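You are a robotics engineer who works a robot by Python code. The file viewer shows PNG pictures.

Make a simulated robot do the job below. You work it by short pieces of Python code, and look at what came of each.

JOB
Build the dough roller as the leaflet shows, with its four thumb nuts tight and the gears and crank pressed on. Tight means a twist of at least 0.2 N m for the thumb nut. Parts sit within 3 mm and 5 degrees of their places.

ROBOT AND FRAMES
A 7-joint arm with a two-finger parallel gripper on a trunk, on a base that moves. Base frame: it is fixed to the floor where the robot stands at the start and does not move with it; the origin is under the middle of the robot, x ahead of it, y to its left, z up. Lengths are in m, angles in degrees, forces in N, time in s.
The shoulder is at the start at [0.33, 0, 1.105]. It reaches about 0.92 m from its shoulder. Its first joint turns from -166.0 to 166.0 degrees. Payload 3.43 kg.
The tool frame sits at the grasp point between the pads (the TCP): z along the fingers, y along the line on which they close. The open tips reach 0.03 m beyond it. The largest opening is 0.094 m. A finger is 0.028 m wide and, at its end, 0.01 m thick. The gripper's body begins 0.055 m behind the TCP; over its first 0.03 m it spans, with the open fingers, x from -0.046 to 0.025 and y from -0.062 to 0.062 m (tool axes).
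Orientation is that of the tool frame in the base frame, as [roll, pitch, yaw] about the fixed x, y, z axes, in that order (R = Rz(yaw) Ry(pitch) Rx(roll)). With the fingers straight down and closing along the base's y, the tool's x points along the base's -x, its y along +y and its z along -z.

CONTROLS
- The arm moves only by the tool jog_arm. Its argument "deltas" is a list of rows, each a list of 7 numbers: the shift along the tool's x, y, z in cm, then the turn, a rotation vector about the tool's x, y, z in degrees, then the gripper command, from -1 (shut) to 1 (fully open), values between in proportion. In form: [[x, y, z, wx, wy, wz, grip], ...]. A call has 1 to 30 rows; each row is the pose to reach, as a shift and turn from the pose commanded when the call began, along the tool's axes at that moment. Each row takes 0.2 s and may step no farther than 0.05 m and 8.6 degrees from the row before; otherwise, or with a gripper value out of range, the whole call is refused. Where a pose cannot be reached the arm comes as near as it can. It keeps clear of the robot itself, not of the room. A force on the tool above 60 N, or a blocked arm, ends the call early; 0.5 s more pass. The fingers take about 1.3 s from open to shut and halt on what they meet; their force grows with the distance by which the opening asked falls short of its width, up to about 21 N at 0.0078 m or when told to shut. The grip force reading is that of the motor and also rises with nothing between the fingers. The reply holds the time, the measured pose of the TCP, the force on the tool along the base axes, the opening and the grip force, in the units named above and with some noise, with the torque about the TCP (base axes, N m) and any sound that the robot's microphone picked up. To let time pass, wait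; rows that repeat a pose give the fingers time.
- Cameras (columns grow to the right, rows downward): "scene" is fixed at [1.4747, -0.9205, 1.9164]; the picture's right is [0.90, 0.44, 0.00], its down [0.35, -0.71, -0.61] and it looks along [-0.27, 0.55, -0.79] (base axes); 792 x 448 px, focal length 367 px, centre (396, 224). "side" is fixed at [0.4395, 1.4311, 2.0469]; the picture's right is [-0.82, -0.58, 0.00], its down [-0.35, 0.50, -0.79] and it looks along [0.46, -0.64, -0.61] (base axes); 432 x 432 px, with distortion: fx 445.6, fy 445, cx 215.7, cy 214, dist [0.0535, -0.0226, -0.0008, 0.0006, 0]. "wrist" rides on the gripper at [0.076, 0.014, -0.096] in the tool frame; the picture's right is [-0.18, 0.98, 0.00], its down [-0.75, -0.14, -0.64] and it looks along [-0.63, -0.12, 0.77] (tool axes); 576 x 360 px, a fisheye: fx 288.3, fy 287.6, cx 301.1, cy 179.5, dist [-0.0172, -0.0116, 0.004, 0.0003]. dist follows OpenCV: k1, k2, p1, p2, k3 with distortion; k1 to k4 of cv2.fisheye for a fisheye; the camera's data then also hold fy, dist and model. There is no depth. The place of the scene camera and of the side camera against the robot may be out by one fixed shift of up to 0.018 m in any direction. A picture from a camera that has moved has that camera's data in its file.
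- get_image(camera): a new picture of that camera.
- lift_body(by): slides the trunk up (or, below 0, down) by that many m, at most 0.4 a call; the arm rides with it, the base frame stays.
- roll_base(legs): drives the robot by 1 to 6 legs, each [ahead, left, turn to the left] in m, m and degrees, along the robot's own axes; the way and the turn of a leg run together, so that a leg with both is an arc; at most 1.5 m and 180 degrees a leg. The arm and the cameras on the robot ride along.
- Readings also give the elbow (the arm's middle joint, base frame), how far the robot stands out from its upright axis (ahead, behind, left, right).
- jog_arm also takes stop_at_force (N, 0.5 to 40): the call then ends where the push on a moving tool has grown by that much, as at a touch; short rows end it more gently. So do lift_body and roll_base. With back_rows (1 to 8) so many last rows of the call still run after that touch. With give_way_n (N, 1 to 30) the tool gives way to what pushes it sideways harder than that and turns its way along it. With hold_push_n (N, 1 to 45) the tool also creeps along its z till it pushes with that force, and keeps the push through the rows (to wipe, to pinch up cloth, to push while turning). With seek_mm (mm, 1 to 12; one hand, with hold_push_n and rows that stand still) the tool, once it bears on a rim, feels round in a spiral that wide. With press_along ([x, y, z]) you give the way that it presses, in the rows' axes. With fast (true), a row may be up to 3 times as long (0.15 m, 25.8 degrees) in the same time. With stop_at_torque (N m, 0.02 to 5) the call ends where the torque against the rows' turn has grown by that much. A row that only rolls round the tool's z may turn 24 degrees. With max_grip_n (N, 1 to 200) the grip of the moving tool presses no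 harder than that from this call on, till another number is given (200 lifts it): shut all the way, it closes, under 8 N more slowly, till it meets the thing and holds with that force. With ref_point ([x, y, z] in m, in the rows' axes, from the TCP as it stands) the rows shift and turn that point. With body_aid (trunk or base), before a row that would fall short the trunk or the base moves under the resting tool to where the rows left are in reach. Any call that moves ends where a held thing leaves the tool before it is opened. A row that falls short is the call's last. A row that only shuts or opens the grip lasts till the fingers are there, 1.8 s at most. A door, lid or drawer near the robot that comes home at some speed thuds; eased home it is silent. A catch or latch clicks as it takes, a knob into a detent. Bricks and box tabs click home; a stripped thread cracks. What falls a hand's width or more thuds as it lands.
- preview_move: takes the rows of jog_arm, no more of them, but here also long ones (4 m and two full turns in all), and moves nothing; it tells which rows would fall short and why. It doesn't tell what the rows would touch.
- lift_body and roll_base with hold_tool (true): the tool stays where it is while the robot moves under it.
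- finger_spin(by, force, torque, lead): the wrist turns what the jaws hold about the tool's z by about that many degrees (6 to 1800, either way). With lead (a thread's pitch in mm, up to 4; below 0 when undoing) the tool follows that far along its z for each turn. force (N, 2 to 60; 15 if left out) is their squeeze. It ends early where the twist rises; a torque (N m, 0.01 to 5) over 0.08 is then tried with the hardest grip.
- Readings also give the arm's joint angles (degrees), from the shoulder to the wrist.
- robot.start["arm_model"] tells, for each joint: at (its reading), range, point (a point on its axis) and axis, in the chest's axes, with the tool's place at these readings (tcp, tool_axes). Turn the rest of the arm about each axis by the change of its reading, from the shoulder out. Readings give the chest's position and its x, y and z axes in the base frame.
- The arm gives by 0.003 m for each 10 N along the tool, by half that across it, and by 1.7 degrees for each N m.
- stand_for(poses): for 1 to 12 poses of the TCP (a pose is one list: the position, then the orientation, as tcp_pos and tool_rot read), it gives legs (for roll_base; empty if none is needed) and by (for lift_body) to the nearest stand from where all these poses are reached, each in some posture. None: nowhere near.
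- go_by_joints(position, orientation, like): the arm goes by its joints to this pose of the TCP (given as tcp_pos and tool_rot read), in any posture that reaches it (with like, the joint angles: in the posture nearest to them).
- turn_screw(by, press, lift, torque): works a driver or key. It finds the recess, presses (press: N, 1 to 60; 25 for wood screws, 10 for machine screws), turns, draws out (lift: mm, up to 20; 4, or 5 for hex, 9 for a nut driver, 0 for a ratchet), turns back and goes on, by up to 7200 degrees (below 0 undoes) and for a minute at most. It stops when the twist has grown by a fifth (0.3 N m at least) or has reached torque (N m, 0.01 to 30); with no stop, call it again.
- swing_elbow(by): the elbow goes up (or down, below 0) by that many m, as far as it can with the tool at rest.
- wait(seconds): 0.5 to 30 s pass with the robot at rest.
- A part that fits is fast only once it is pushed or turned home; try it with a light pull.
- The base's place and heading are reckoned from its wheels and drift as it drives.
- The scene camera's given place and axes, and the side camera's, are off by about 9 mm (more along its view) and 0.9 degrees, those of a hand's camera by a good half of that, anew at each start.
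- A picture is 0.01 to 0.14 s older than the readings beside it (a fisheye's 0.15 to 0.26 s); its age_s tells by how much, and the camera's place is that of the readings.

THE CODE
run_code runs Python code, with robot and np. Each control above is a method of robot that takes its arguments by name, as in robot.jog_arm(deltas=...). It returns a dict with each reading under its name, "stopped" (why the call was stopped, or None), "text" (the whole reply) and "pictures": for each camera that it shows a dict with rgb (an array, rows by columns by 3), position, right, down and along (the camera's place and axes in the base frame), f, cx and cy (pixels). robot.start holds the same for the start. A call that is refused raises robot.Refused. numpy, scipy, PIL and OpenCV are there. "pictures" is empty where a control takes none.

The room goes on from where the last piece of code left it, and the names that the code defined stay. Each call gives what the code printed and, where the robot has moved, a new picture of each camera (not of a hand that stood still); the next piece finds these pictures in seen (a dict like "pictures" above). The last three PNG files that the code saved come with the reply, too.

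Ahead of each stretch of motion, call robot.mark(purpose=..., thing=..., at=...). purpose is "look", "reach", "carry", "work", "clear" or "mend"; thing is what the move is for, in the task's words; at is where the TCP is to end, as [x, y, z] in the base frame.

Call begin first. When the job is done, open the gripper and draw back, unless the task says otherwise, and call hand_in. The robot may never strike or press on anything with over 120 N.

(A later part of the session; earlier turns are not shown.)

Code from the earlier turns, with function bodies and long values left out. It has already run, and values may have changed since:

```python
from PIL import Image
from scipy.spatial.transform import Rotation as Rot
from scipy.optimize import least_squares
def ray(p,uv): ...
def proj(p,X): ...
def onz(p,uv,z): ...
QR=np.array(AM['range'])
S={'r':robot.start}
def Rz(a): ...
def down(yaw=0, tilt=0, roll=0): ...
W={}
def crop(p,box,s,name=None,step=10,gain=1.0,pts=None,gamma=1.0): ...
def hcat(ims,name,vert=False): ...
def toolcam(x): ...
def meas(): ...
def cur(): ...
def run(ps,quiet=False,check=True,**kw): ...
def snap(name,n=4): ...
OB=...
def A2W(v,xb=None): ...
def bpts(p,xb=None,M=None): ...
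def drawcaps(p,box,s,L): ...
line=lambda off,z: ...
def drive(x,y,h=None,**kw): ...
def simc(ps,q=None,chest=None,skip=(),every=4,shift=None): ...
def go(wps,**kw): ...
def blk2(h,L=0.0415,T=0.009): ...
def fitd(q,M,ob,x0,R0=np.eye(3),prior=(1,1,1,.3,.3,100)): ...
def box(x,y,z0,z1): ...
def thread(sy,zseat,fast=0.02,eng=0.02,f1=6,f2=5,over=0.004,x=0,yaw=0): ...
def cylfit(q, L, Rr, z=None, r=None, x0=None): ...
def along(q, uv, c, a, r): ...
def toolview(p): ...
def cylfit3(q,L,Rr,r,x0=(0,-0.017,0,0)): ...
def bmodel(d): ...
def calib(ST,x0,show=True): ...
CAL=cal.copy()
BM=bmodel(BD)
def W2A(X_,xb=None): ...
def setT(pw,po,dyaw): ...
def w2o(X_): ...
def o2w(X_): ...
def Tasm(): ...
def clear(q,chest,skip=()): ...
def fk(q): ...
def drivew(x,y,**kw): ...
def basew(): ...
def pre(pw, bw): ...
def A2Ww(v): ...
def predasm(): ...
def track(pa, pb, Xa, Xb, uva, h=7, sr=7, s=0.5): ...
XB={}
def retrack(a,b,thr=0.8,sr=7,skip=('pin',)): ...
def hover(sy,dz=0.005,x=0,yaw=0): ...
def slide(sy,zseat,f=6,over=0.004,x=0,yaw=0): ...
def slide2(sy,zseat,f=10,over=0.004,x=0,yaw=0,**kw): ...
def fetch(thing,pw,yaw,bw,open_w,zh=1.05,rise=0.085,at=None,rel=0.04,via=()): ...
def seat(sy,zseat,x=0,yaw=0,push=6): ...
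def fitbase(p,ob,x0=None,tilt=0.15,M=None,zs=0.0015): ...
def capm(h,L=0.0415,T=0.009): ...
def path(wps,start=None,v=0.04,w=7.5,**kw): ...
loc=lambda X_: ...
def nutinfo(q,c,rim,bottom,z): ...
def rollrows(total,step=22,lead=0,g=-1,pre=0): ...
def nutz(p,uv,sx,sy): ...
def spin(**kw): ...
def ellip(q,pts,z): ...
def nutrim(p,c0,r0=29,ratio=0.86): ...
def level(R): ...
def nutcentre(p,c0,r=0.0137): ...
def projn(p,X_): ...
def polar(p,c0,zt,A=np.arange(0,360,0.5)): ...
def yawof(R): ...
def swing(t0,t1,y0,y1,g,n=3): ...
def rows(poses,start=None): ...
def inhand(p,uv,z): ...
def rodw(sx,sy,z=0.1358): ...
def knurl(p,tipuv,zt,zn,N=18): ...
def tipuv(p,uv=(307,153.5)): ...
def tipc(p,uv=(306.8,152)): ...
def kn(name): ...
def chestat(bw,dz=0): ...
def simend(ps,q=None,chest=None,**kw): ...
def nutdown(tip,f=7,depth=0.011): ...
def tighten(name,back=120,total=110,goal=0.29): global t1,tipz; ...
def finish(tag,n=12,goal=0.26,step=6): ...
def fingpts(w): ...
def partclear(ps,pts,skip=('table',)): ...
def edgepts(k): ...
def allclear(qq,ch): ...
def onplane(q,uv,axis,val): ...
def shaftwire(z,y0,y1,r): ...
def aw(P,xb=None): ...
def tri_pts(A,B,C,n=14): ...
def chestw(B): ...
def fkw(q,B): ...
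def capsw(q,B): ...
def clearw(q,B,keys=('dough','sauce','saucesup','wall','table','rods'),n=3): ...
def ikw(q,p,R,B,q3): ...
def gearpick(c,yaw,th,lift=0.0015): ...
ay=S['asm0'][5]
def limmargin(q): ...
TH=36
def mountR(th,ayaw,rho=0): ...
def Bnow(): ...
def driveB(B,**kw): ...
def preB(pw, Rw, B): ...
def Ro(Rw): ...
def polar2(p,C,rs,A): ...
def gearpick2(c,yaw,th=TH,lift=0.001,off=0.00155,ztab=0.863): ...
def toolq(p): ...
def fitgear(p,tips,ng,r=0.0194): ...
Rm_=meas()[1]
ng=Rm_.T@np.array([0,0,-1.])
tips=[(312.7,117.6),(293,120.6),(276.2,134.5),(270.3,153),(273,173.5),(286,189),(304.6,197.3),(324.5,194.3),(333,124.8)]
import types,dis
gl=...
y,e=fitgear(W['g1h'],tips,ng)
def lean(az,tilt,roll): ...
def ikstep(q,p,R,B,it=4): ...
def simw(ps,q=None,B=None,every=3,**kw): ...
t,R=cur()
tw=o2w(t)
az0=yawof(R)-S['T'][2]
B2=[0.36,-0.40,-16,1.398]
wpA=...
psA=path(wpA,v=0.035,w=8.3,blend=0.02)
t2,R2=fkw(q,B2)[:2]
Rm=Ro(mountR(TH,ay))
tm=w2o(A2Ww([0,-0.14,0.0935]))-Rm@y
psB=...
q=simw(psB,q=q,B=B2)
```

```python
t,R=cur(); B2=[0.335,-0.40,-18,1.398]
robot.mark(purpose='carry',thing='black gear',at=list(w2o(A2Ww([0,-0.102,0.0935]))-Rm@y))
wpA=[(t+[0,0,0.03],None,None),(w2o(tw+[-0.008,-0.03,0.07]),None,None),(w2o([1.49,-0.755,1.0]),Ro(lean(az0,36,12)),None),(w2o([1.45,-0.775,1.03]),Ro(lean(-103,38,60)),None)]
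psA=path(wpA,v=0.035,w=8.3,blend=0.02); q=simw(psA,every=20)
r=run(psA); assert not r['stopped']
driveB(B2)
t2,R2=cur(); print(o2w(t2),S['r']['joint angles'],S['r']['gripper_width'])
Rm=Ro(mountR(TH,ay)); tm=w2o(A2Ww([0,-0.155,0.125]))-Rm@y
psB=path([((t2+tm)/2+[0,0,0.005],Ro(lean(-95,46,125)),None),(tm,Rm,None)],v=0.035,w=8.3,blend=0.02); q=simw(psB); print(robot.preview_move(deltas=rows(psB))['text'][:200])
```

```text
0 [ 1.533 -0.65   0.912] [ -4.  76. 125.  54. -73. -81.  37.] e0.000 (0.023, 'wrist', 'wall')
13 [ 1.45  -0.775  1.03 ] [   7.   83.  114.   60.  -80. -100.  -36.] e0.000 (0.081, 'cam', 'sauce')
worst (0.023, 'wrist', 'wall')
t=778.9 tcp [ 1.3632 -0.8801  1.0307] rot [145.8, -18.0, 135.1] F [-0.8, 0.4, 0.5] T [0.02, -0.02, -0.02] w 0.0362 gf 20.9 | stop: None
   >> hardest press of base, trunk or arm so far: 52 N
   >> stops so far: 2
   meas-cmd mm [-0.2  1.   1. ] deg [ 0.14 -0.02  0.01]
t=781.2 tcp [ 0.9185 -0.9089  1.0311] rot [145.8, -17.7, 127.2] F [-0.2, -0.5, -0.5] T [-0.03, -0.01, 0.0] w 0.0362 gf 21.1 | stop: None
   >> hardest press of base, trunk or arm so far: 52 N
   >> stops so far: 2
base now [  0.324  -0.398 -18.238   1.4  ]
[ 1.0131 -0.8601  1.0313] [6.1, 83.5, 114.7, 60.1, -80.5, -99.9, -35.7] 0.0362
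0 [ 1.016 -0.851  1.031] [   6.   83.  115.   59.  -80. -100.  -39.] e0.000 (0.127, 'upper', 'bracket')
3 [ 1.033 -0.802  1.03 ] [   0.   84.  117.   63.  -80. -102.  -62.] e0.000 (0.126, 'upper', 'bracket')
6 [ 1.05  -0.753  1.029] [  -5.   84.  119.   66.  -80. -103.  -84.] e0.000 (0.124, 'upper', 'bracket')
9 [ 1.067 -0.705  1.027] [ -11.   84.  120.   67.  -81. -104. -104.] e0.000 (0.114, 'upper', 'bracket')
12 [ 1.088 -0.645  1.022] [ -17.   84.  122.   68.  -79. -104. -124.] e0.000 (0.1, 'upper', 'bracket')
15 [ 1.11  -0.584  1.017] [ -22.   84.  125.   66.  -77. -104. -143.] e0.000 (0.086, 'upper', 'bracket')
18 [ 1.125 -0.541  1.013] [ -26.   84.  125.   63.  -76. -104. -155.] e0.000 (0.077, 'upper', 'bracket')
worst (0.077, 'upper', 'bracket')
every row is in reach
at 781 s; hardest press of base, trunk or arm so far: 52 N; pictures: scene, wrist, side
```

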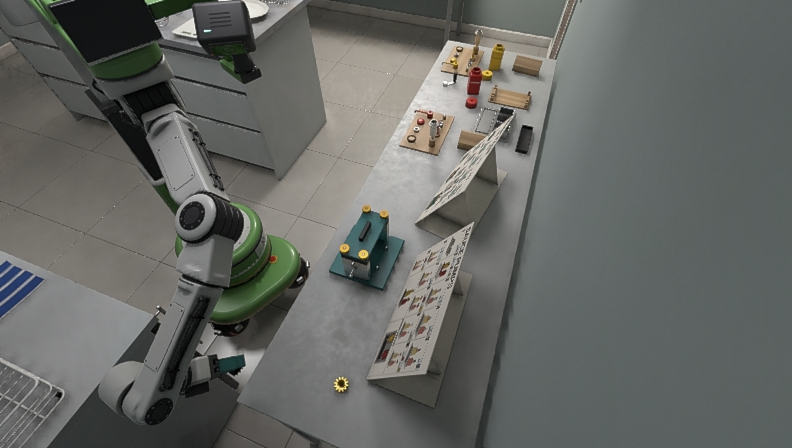

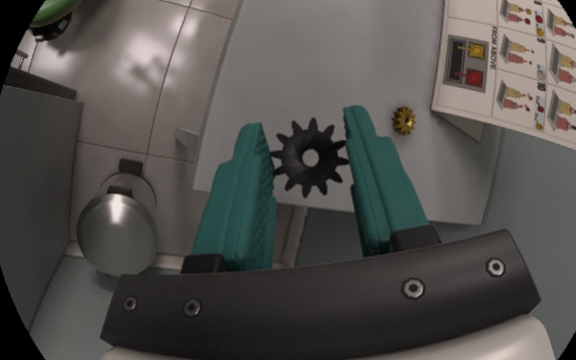

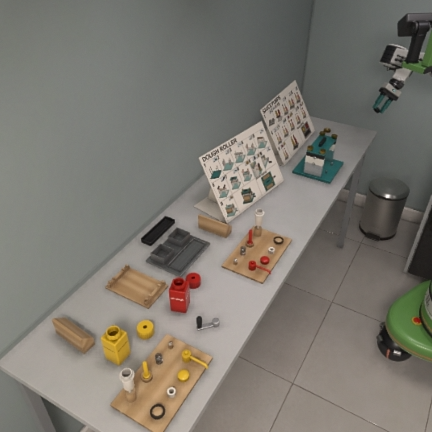

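```python
p=snap('g1b',n=6); crop(p,(262,110,358,206),10,'l.png',gamma=0.7)
g=np.reshape(onz(p,[(405.5,121.5)],0.871),3); print(o2w(g))
pw_,po_,a_=S['T']; setT([1.236,-0.749,0.874],g,a_)
Rm=Ro(mountR(TH,ay)); tm=w2o(A2Ww([0,-0.155,0.125]))-Rm@y
psB=path([((t2+tm)/2+[0,0,0.005],Ro(lean(-95,46,125)),None),(tm,Rm,None)],v=0.035,w=8.3,blend=0.02)
r=run(psB+[psB[-1]]*2); assert not r['stopped']; print(r['joint angles']); predasm()
p=snap('a69',n=6); b=bpts(p)
crop(p,(0,0,576,360),2.5,'a.png',step=50,gamma=0.8,pts=[b[k] for k in b if k.startswith(('cor','o','tip')) and k.endswith('r')]+[proj(p,A2W(x)) for x in([0,-0.1235,0.0595],[0,-0.1045,0.0935])])
```

```text
[ 1.2311 -0.7548  0.871 ]
t=786.0 tcp [ 1.0663 -0.6117  1.0134] rot [-180.0, 53.8, -92.5] F [0.1, 0.5, -1.2] T [-0.01, -0.04, -0.02] w 0.0362 gf 21.3 | stop: None
   >> mean force: [-0.09, 0.18, -0.2]
   >> hardest press of base, trunk or arm so far: 52 N
   >> stops so far: 2
   meas-cmd mm [ 1.   0.4 -0.7] deg [-0.24  0.03  0.06]
[-27.2, 81.6, 121.4, 65.3, -72.2, -106.9, -155.3]
at 786 s; hardest press of base, trunk or arm so far: 52 N; pictures: scene, wrist, side, l.png, a.png
```

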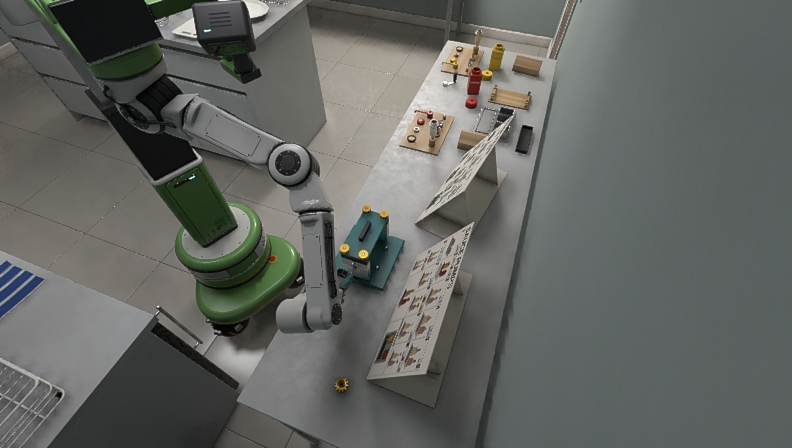

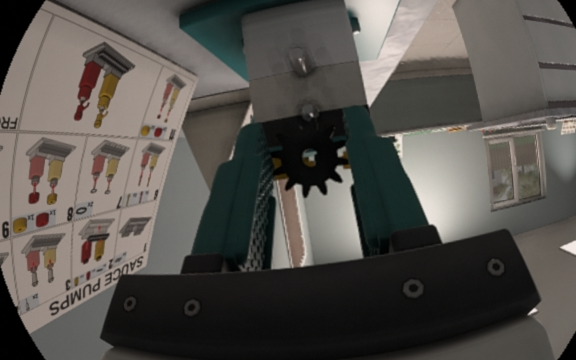

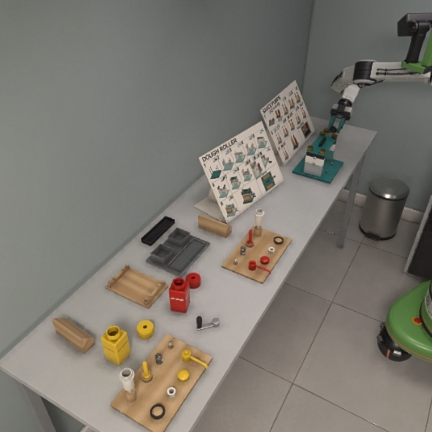

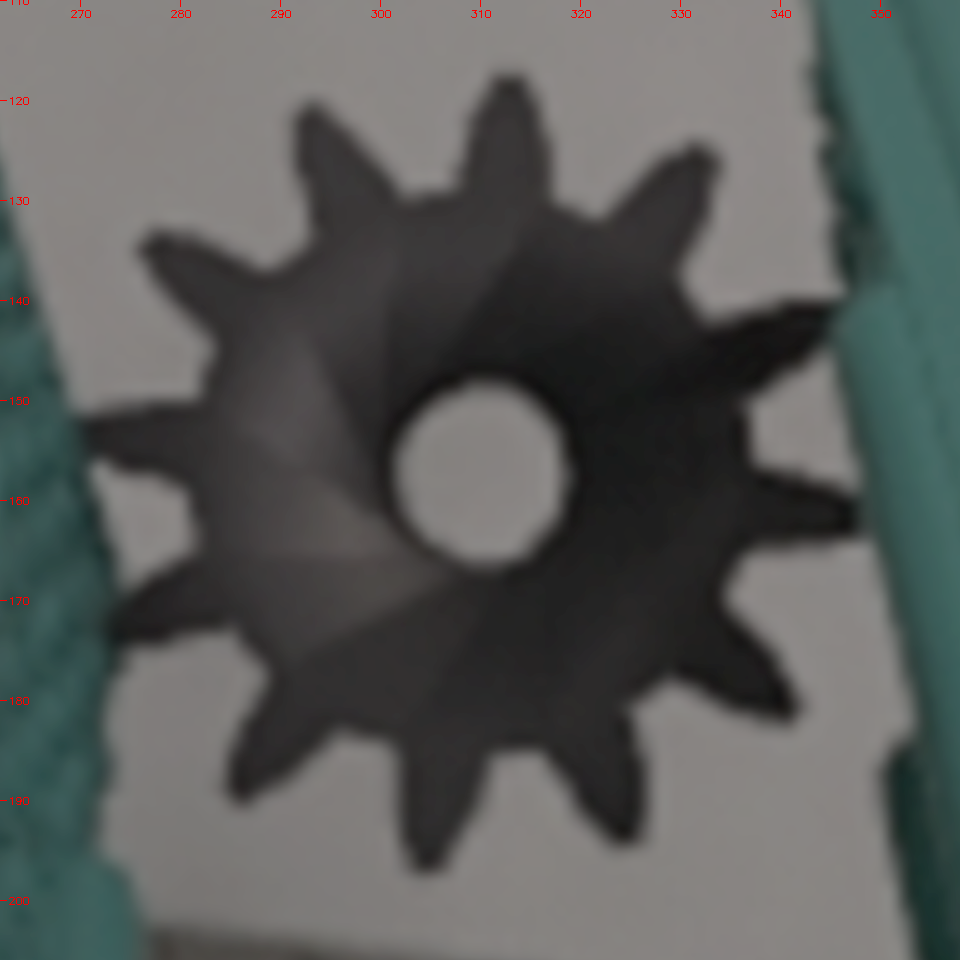

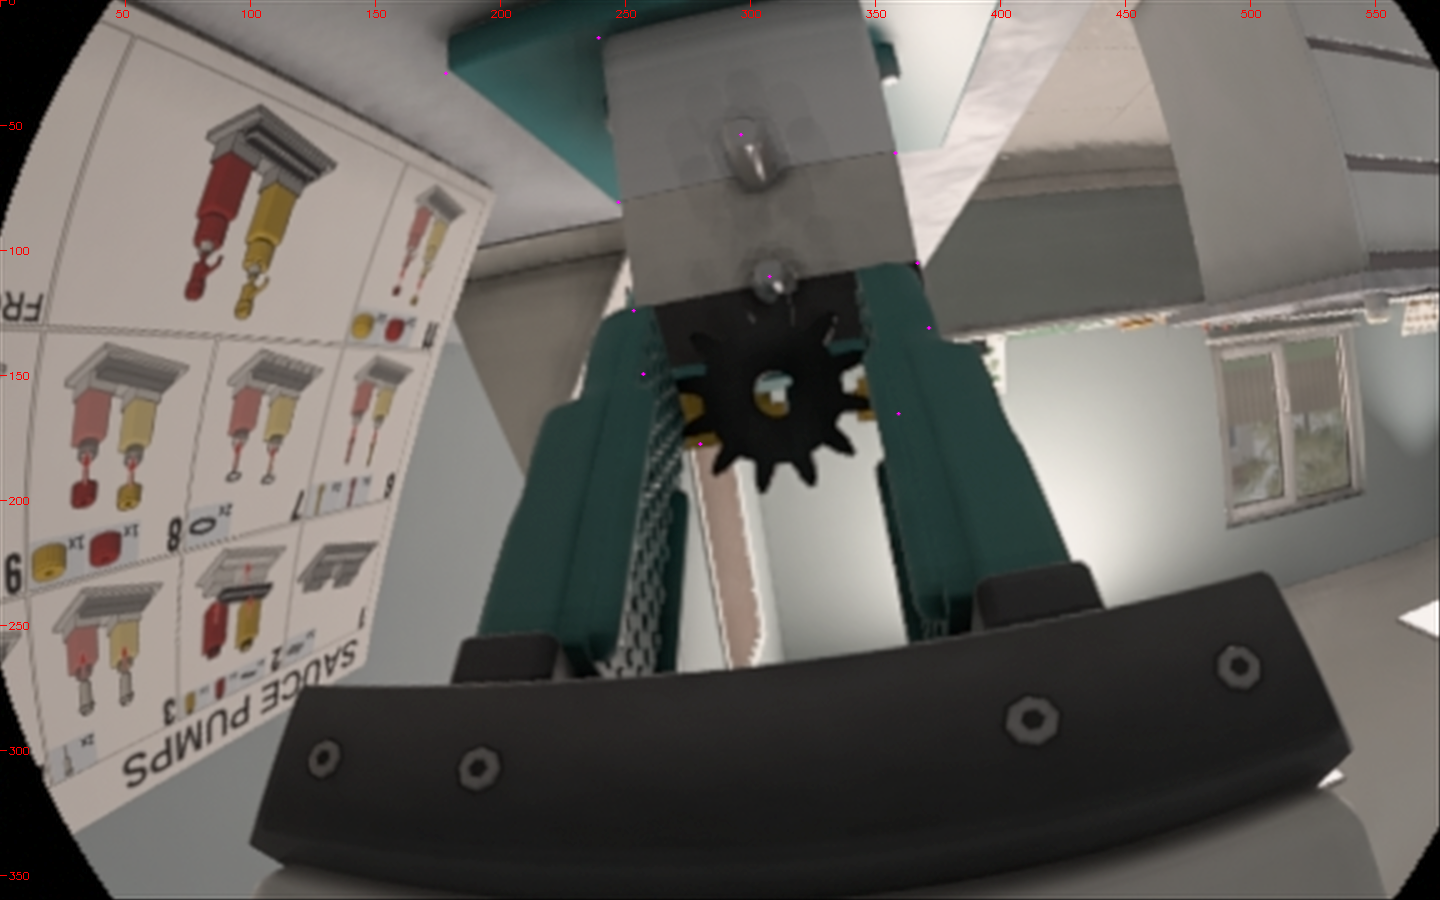

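```python
p=W['a69']
def enh(p,box,s,lo,hi,**kw):
    q=dict(p); q['rgb']=np.clip((p['rgb'].astype(float)-lo)/(hi-lo)*255,0,255).astype(np.uint8); return crop(q,box,s,**kw)
Image.fromarray(enh(p,(170,0,390,135),7,20,170)).save('a.png')
hcat([enh(p,(280,40,320,80),16,50,150,step=5),enh(p,(290,92,330,132),16,20,130,step=5)],'b.png')
print({k:BM[k] for k in BM if k.startswith('o') and k.endswith('nr')})
```

```text
{'o3nr': array([-0.0417, -0.089 ,  0.1125]), 'o2nr': array([-0.0417, -0.089 ,  0.0935]), 'o1nr': array([-0.0417, -0.089 ,  0.0595]), 'o0nr': array([-0.0417, -0.089 ,  0.    ])}
at 786 s; hardest press of base, trunk or arm so far: 52 N; pictures: a.png, b.png
```

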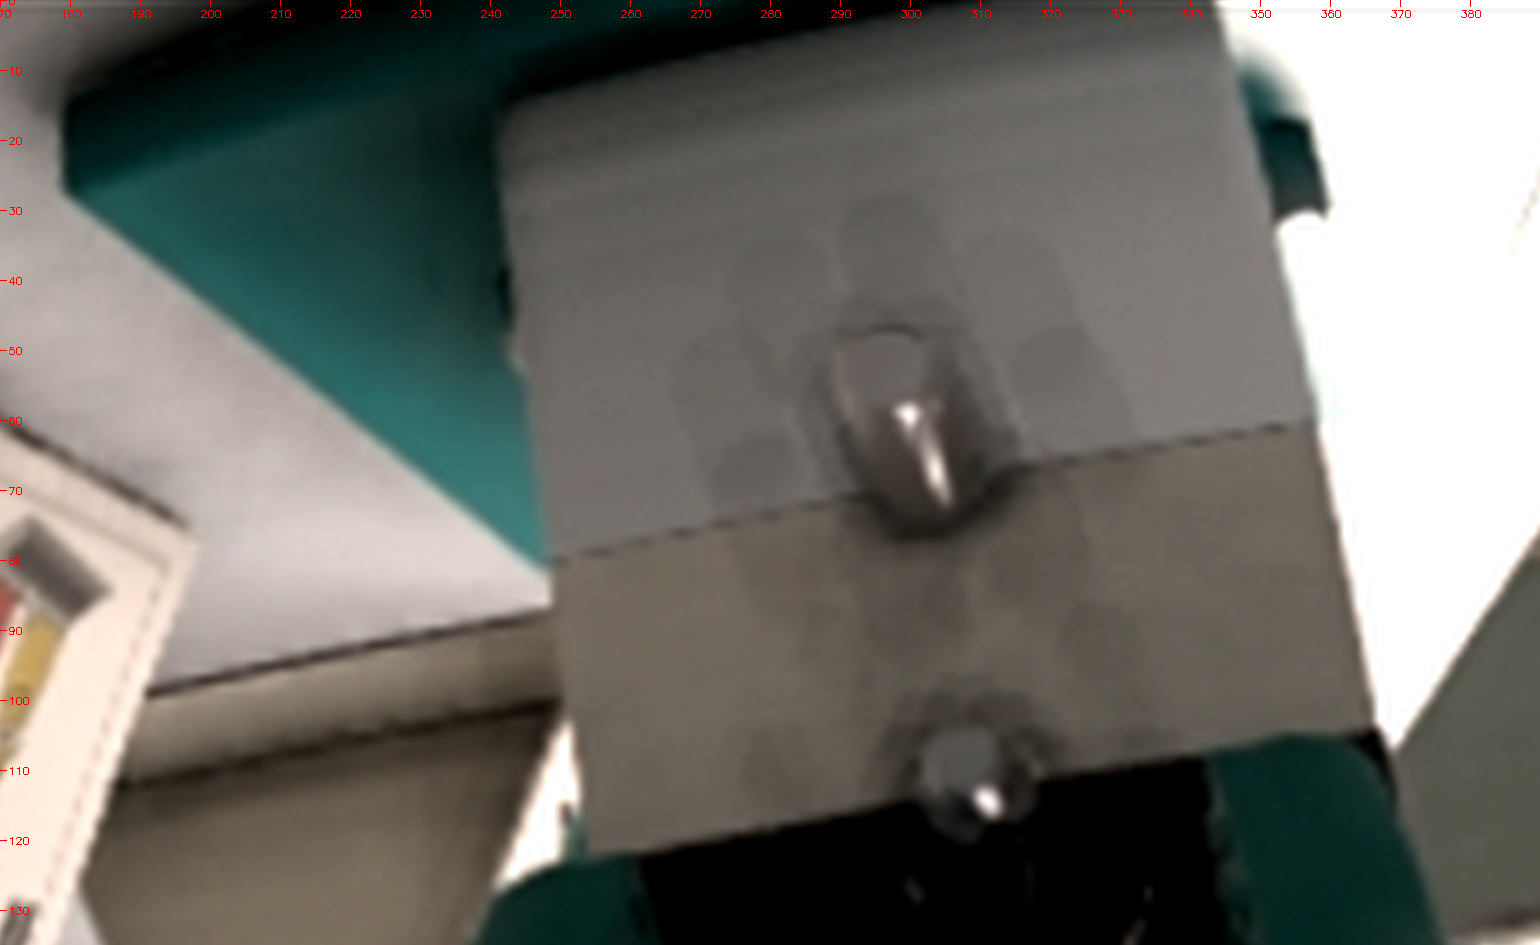

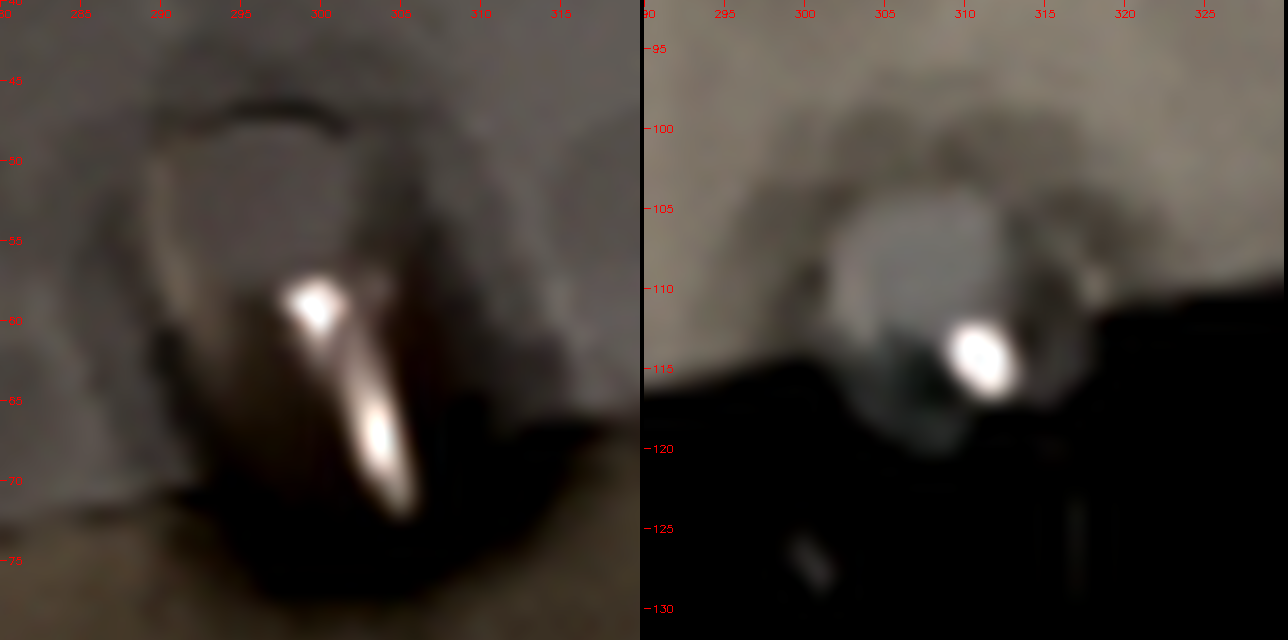

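```python
p=W['a69']
ob={'o1fr':(248.6,80.3),'o1nr':(358,60.2),'o2fr':(253.8,122),'o2nr':(366.8,104),'o0fr':(241,15),'corfr':(179,27.5)}
xb,_=fitbase(p,ob,tilt=0.3,zs=0.003); print(S['asm']); OB['a69']=ob; XB['a69']=xb
def onasm(p,uv,axis,val,xb):
    o=W2A(p['position'],xb); d=W2A(p['position']+ray(p,uv),xb)-o; return o+d*(val-o[axis])/d[axis]
print(onasm(p,(296.3,52.8),1,-0.1235,xb),onasm(p,(308.0,108.9),1,-0.1045,xb))
for k in ob: print(k,(bpts(p,xb)[k]-ob[k]).round(1))
tips=[(312.8,117.3),(293,120.2),(276.3,134.1),(270,153),(286,190),(304.7,197.2),(324.6,194.6),(341.6,181.6),(332.9,124.6)]
y,e=fitgear(W['g1b'],tips,ng); q=toolq(W['g1b']); print(y,e,proj(q,y),proj(q,y+ng*0.011))
def circ(c,n,r):
    e1=np.cross([0,1,0],n); e1/=np.linalg.norm(e1); e2=np.cross(n,e1); a=np.radians(np.arange(0,360,15)); return c+r*(np.cos(a)[:,None]*e1+np.sin(a)[:,None]*e2)
crop(W['g1b'],(295,142,325,172),24,'a.png',step=5,gamma=0.7,pts=np.r_[proj(q,circ(y,ng,0.0047)),proj(q,circ(y+ng*0.011,ng,0.0047))])
```

```text
base [ 1.0744 -0.4308  0.8794  0.28    0.0056 -3.689 ] rms 0.45 max 0.83
[ 1.0731 -0.4335  0.8802  0.      0.     -2.5667]
[ 0.0012 -0.1235  0.0594] [ 0.0006 -0.1045  0.0935]
o1fr [-0.3 -0.8]
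o1nr [-0.   0.5]
o2fr [0.5 0.4]
o2nr [-0. -0.]
o0fr [-0.5 -0.6]
corfr [0.4 0.4]
[-0.0065  0.      0.0235] [-0.08  0.16  0.12 -0.24  0.06  0.01  0.01 -0.01 -0.05] [309.1292 157.2192] [310.7958 157.2026]
at 786 s; hardest press of base, trunk or arm so far: 52 N; pictures: a.png
```

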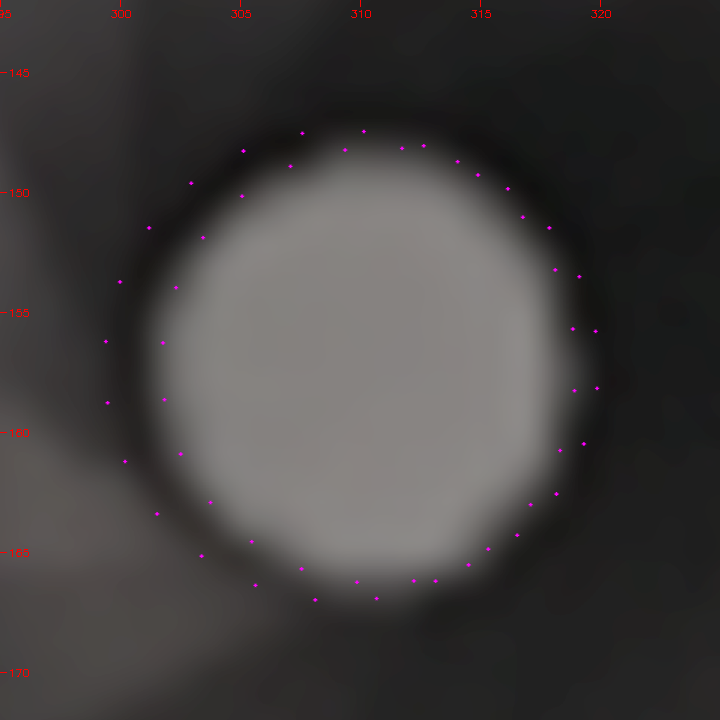

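```python
BM['sl']=np.array([0,-0.1235,0.0595]); BM['su']=np.array([0,-0.1045,0.0935])
enh(W['a69'],(340,15,400,75),10,60,255,name='b.png')
ob.update({'sl':(296.3,52.8),'su':(308.0,108.9),'cornl':(376.8,58.8)})
xb,_=fitbase(p,ob,tilt=0.3,zs=0.003)
for k in ob: print(k,(bpts(p,xb)[k]-ob[k]).round(1),end='')
print(); print(onasm(p,(296.3,52.8),1,-0.1235,xb),onasm(p,(308.0,108.9),1,-0.1045,xb))
```

```text
base [ 1.071  -0.4326  0.8791 -0.061   0.3192 -1.7261] rms 0.50 max 1.06
o1fr [-0.4 -0.8]o1nr [ 0.4 -0.1]o2fr [0.2 0.6]o2nr [0.2 0. ]o0fr [-0.4 -0.8]corfr [1.1 0.8]sl [-0.2 -0. ]su [-0.3  0.3]cornl [-0.5  0.1]
[-0.0001 -0.1235  0.0595] [-0.0003 -0.1045  0.0934]
at 786 s; hardest press of base, trunk or arm so far: 52 N; pictures: b.png
```

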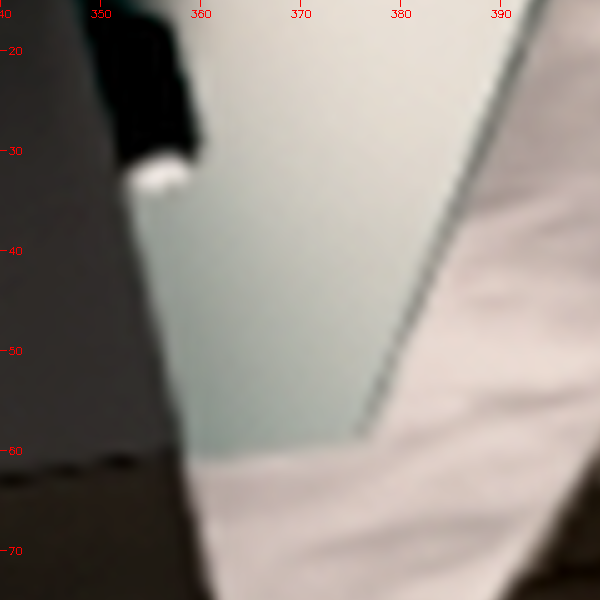

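```python
xb[3:5]=0; S['asm']=xb; Tasm(); S['gear']=(y,ng)
def gearpose(yf,z,x=0,rho=0,thick=0.011):
    yb,ng_=S['gear']; th=np.degrees(np.arctan2(-ng_[0],ng_[2])); R=mountR(th,S['asm'][5],rho)
    return A2W([x,yf,z])-R@(yb+ng_*thick),R
t1,R1=gearpose(-0.1085,0.0935); t0,_=gearpose(-0.118,0.0945)
ps=path([(t0,R1,None),(t1,R1,None)],v=0.012,blend=0.006); simw(ps,every=10)
r=run(ps+[ps[-1]]*2); print(r['joint angles'])
p=snap('a70',n=8); q=toolq(p)
hcat([enh(p,(290,137,330,177),16,0,140,step=5,pts=np.r_[proj(p,aw(shaftwire(0.0935,-0.1045,-0.1045,0.003)))]),enh(p,(230,60,390,220),4,0,170,step=20,pts=[v for k,v in bpts(p).items() if k in ob])],'a.png')
```

```text
0 [ 1.124 -0.538  1.009] [ -27.   81.  122.   64.  -72. -107. -155.] e0.000 (0.077, 'upper', 'bracket')
5 [ 1.121 -0.505  0.981] [ -30.   79.  124.   64.  -70. -103. -155.] e0.000 (0.073, 'upper', 'bracket')
worst (0.073, 'upper', 'bracket')
t=787.6 tcp [ 1.0684 -0.5738  0.9801] rot [179.8, 53.7, -91.7] F [0.8, 0.4, -0.2] T [-0.01, -0.03, 0.02] w 0.0362 gf 21.3 | stop: None
   >> mean force: [0.14, -0.43, -0.31]
   >> hardest press of base, trunk or arm so far: 52 N
   >> stops so far: 2
   meas-cmd mm [ 1.5  0.6 -1.3] deg [0.04 0.04 0.23]
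[-30.4, 80.0, 124.7, 65.2, -71.2, -103.1, -155.5]
at 788 s; hardest press of base, trunk or arm so far: 52 N; pictures: scene, wrist, side, a.png
```

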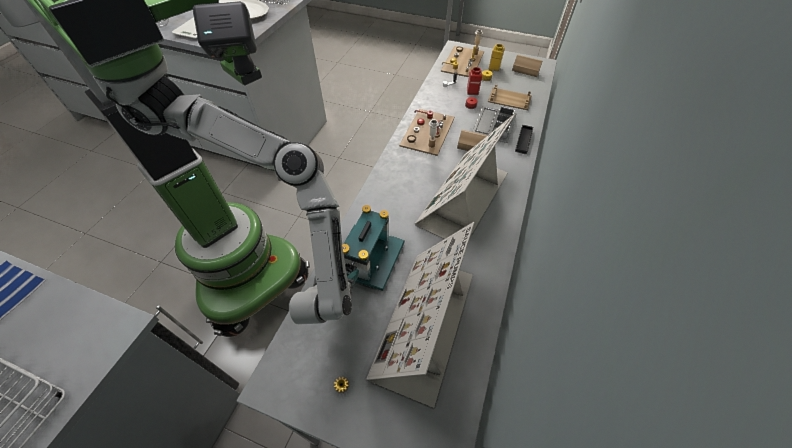

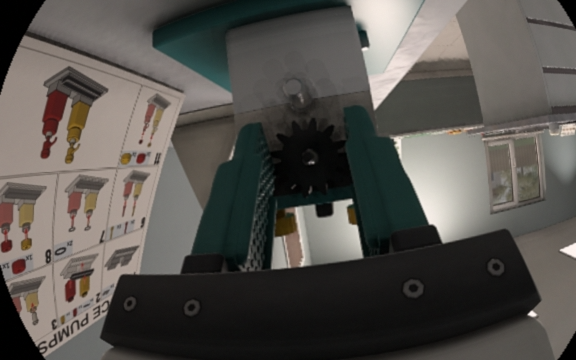

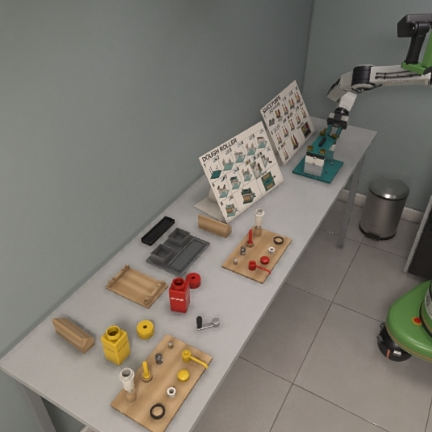

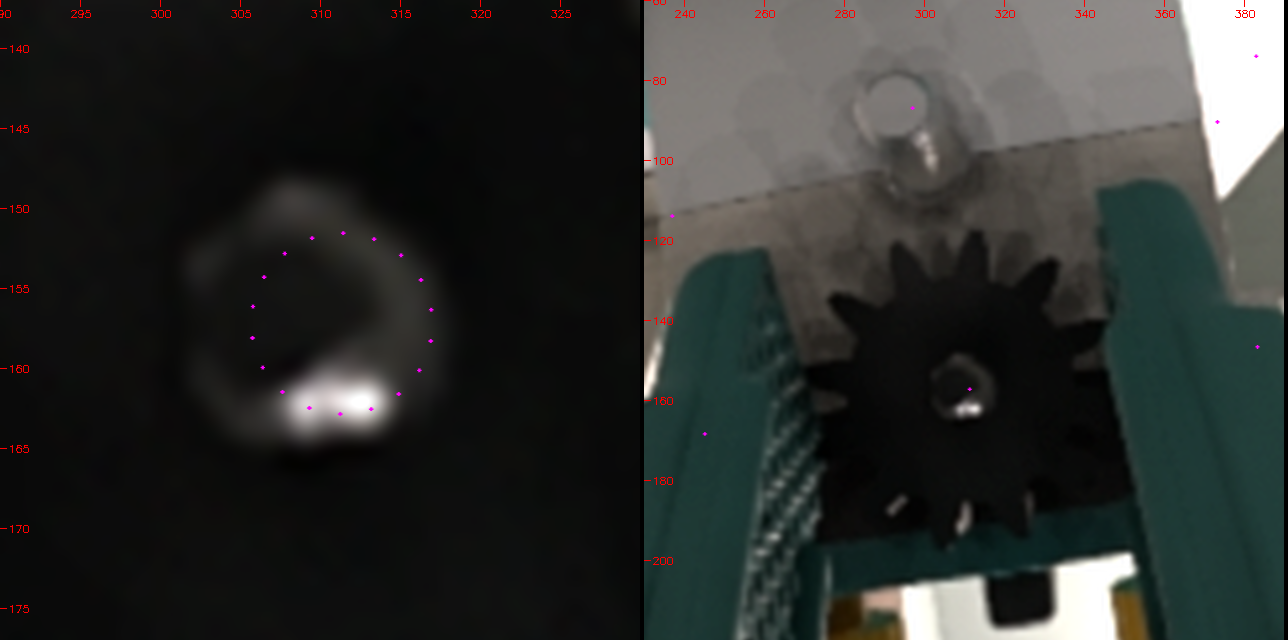

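```python
p=W['a70']
Image.fromarray(enh(p,(140,0,400,130),6,10,190)).save('a.png')
```

```text
at 788 s; hardest press of base, trunk or arm so far: 52 N; pictures: a.png
```

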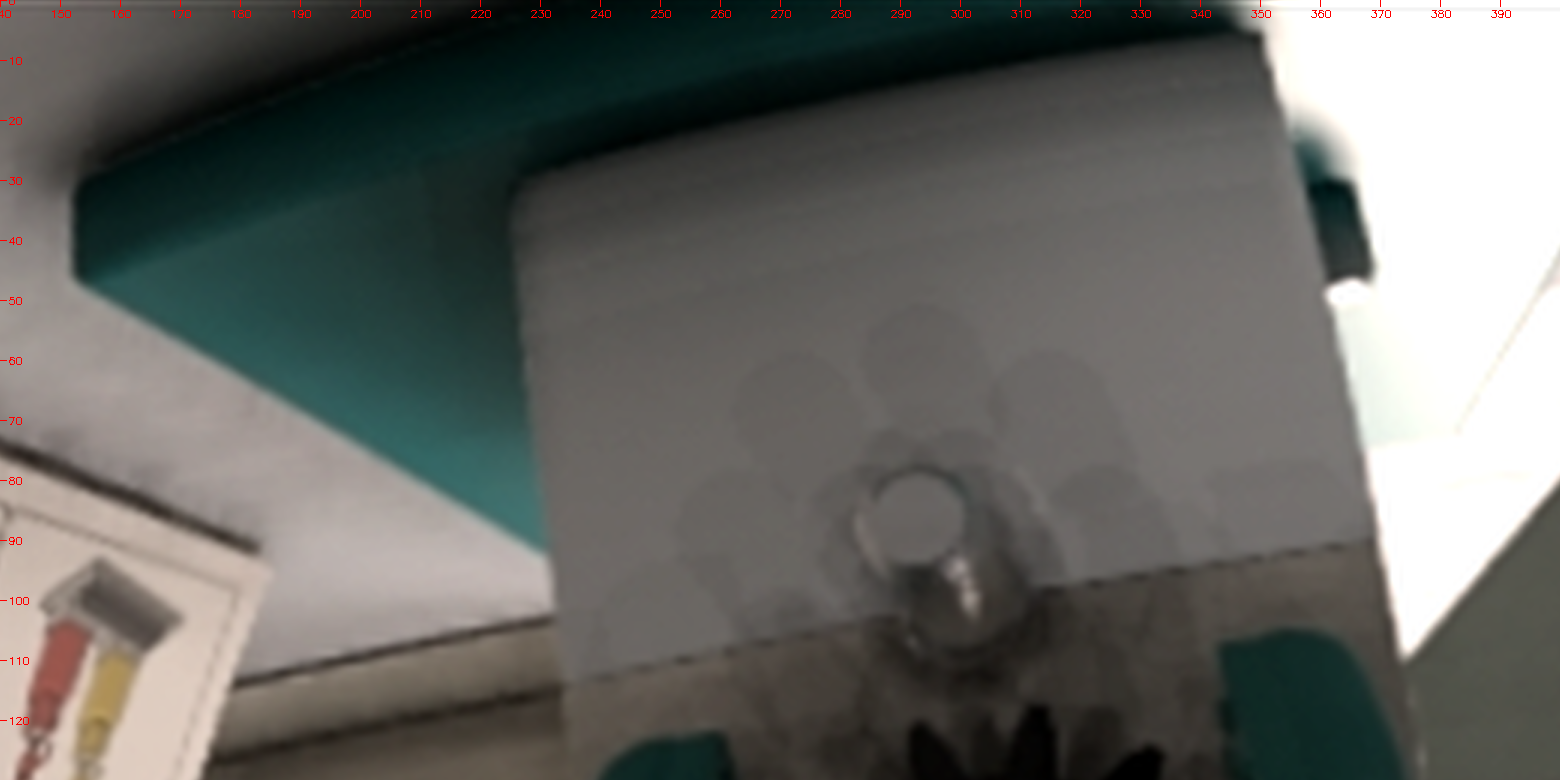

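```python
ob={'o1fr':(233.5,113.7),'o1nr':(369.3,89.5),'o0fr':(225,30.5),'o0nr':(350,5.5),'corfr':(152.5,46.5),'sl':(292.9,86.2),'cornl':(382.3,73)}
xb,_=fitbase(p,ob,tilt=0.3,zs=0.003); OB['a70']=ob; XB['a70']=xb.copy()
for k in ob: print(k,(bpts(p,xb)[k]-ob[k]).round(1),end='')
su=A2W(BM['su'],xb); print('\nsu px',proj(p,su)); xb[3:5]=0; xb[:3]+=su-A2W(BM['su'],xb); S['asm']=xb
def gearat(thick=0.011):
    yb,ng_=S['gear']; t,R=meas(); return W2A(t+R@(yb+ng_*thick)).round(4)
print('gear front now',W2A(cur()[0]+cur()[1]@(y+ng*0.011)),gearat())
robot.mark(purpose='work',thing='black gear',at=list(gearpose(-0.091,0.0935)[0]))
ps=path([(*gearpose(-0.1065,0.0935),None)],v=0.0015); ps+=path([(*gearpose(-0.091,0.0935),None)],start=ps[-1],v=0.0015)
r=run(ps,stop_at_force=10); print(gearat())
p=snap('a71',n=6)
hcat([enh(p,(290,137,330,177),16,0,140,step=5),enh(p,(230,60,390,220),4,0,170,step=20,pts=[v for k,v in bpts(p).items() if k in ob])],'a.png')
```

```text
base [ 1.0727 -0.4326  0.8781 -0.1398  0.2509 -1.6398] rms 0.62 max 1.22
o1fr [ 0.2 -0.5]o1nr [0.3 0.4]o0fr [-0.4 -1.2]o0nr [ 0.2 -0.6]corfr [0.7 1.2]sl [-0.5  0.3]cornl [-0.6  0.5]
su px [306.9591 156.5578]
gear front now [-0.0023 -0.1088  0.0942] [-0.0009 -0.1081  0.0929]
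t=791.0 tcp [ 1.0695 -0.5574  0.9798] rot [179.8, 53.7, -91.6] F [-0.5, 0.1, -0.7] T [-0.01, -0.01, -0.01] w 0.0362 gf 20.9 | stop: None
   >> hardest press of base, trunk or arm so far: 52 N
   >> stops so far: 2
   meas-cmd mm [ 0.2 -0.4 -0.1] deg [0.05 0.08 0.15]
[ 0.0001 -0.0913  0.0934]
at 791 s; hardest press of base, trunk or arm so far: 52 N; pictures: scene, wrist, side, a.png
```

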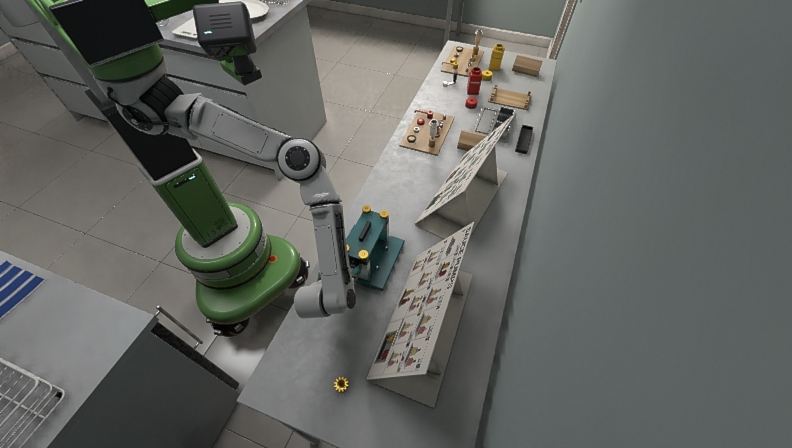

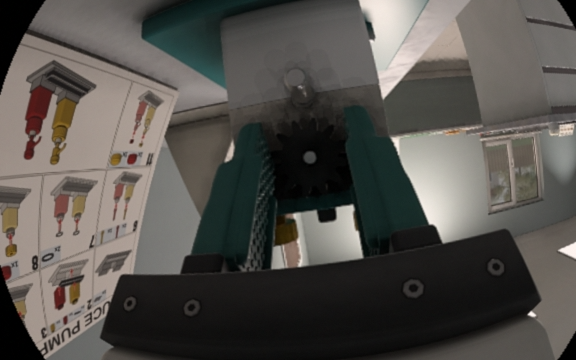

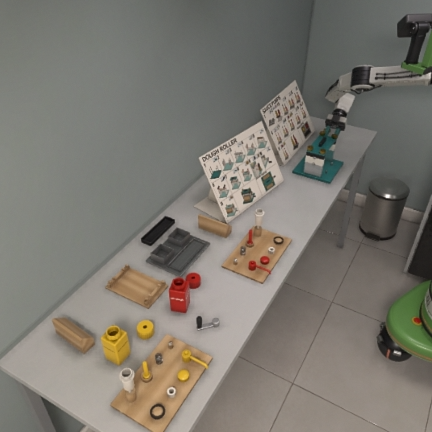

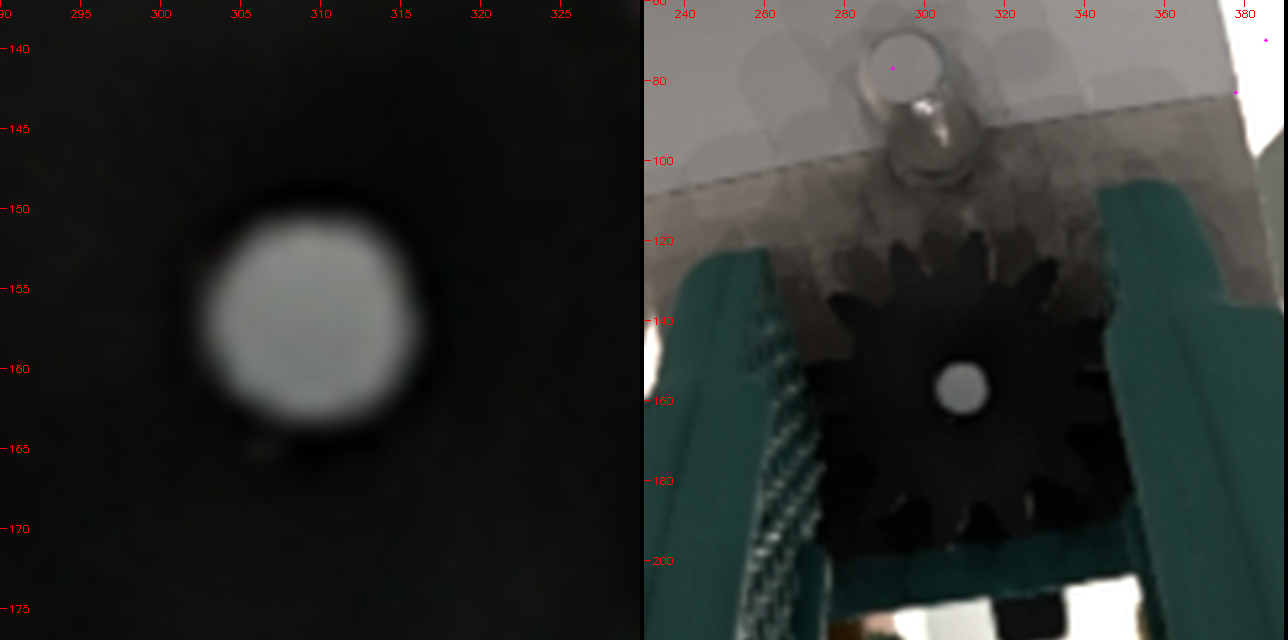

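```python
r=go([(*gearpose(-0.083,0.0935),None)],v=0.001,stop_at_force=14); print(gearat(),W2A(cur()[0]+cur()[1]@(y+ng*0.011)))
p=snap('a72',n=6)
hcat([enh(p,(290,137,330,177),16,0,140,step=5),enh(p,(230,60,390,220),4,0,170,step=20,pts=[v for k,v in bpts(p).items() if k in ob])],'a.png')
```

```text
t=793.2 tcp [ 1.0689 -0.5552  0.9815] rot [179.8, 53.5, -91.9] F [-1.1, -13.1, -0.1] T [0.0, -0.02, 0.0] w 0.0362 gf 21.2 | stop: None
   >> heard: snap
   >> hardest press of base, trunk or arm so far: 52 N
   >> stops so far: 2
   meas-cmd mm [-0.4 -6.7  0.5] deg [-0.27  0.2  -0.06]
   (resynced)
[-0.0002 -0.0898  0.0938] [-0.0002 -0.0898  0.0938]
at 793 s; hardest press of base, trunk or arm so far: 52 N; pictures: scene, wrist, side, a.png
```

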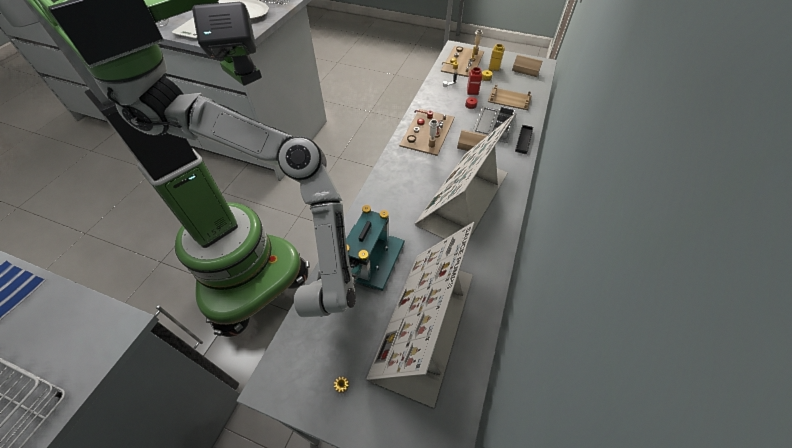

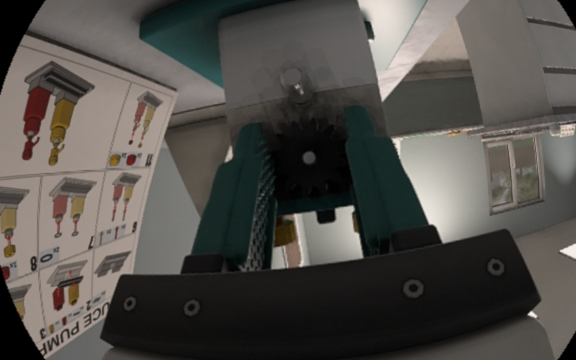

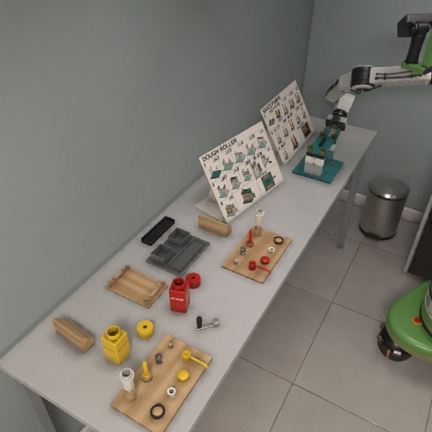

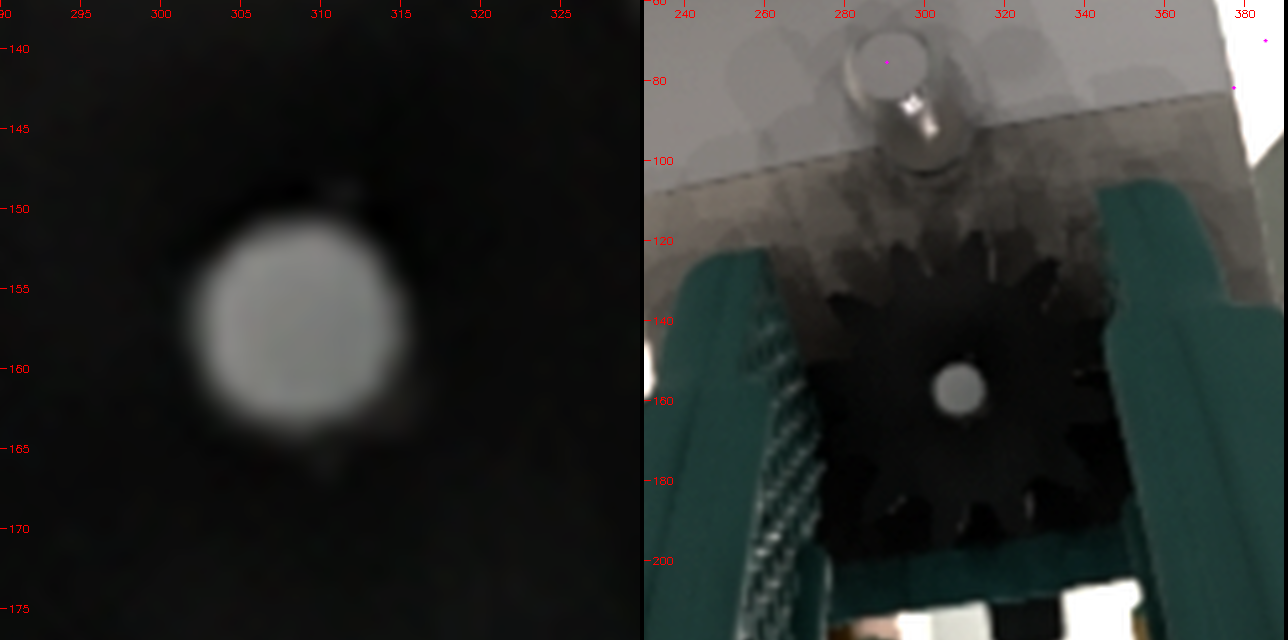

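```python
S['c']=gearpose(-0.083,0.0935)
r=go([(*gearpose(-0.094,0.0935),None)],v=0.003,hold=2); print(gearat(),W2A(cur()[0]+cur()[1]@(y+ng*0.011)))
```

```text
t=794.7 tcp [ 1.0698 -0.5577  0.9811] rot [179.8, 53.8, -91.5] F [-3.2, 5.4, 2.3] T [-0.03, 0.03, 0.11] w 0.0362 gf 20.7 | stop: None
   >> mean force: [-0.75, 3.62, 1.68]
   >> hardest press of base, trunk or arm so far: 52 N
   >> stops so far: 2
   meas-cmd mm [0.6 2.3 0. ] deg [0.11 0.1  0.29]
[ 0.0004 -0.0917  0.0936] [-0.     -0.094   0.0935]
at 795 s; hardest press of base, trunk or arm so far: 52 N; pictures: scene, wrist, side
```

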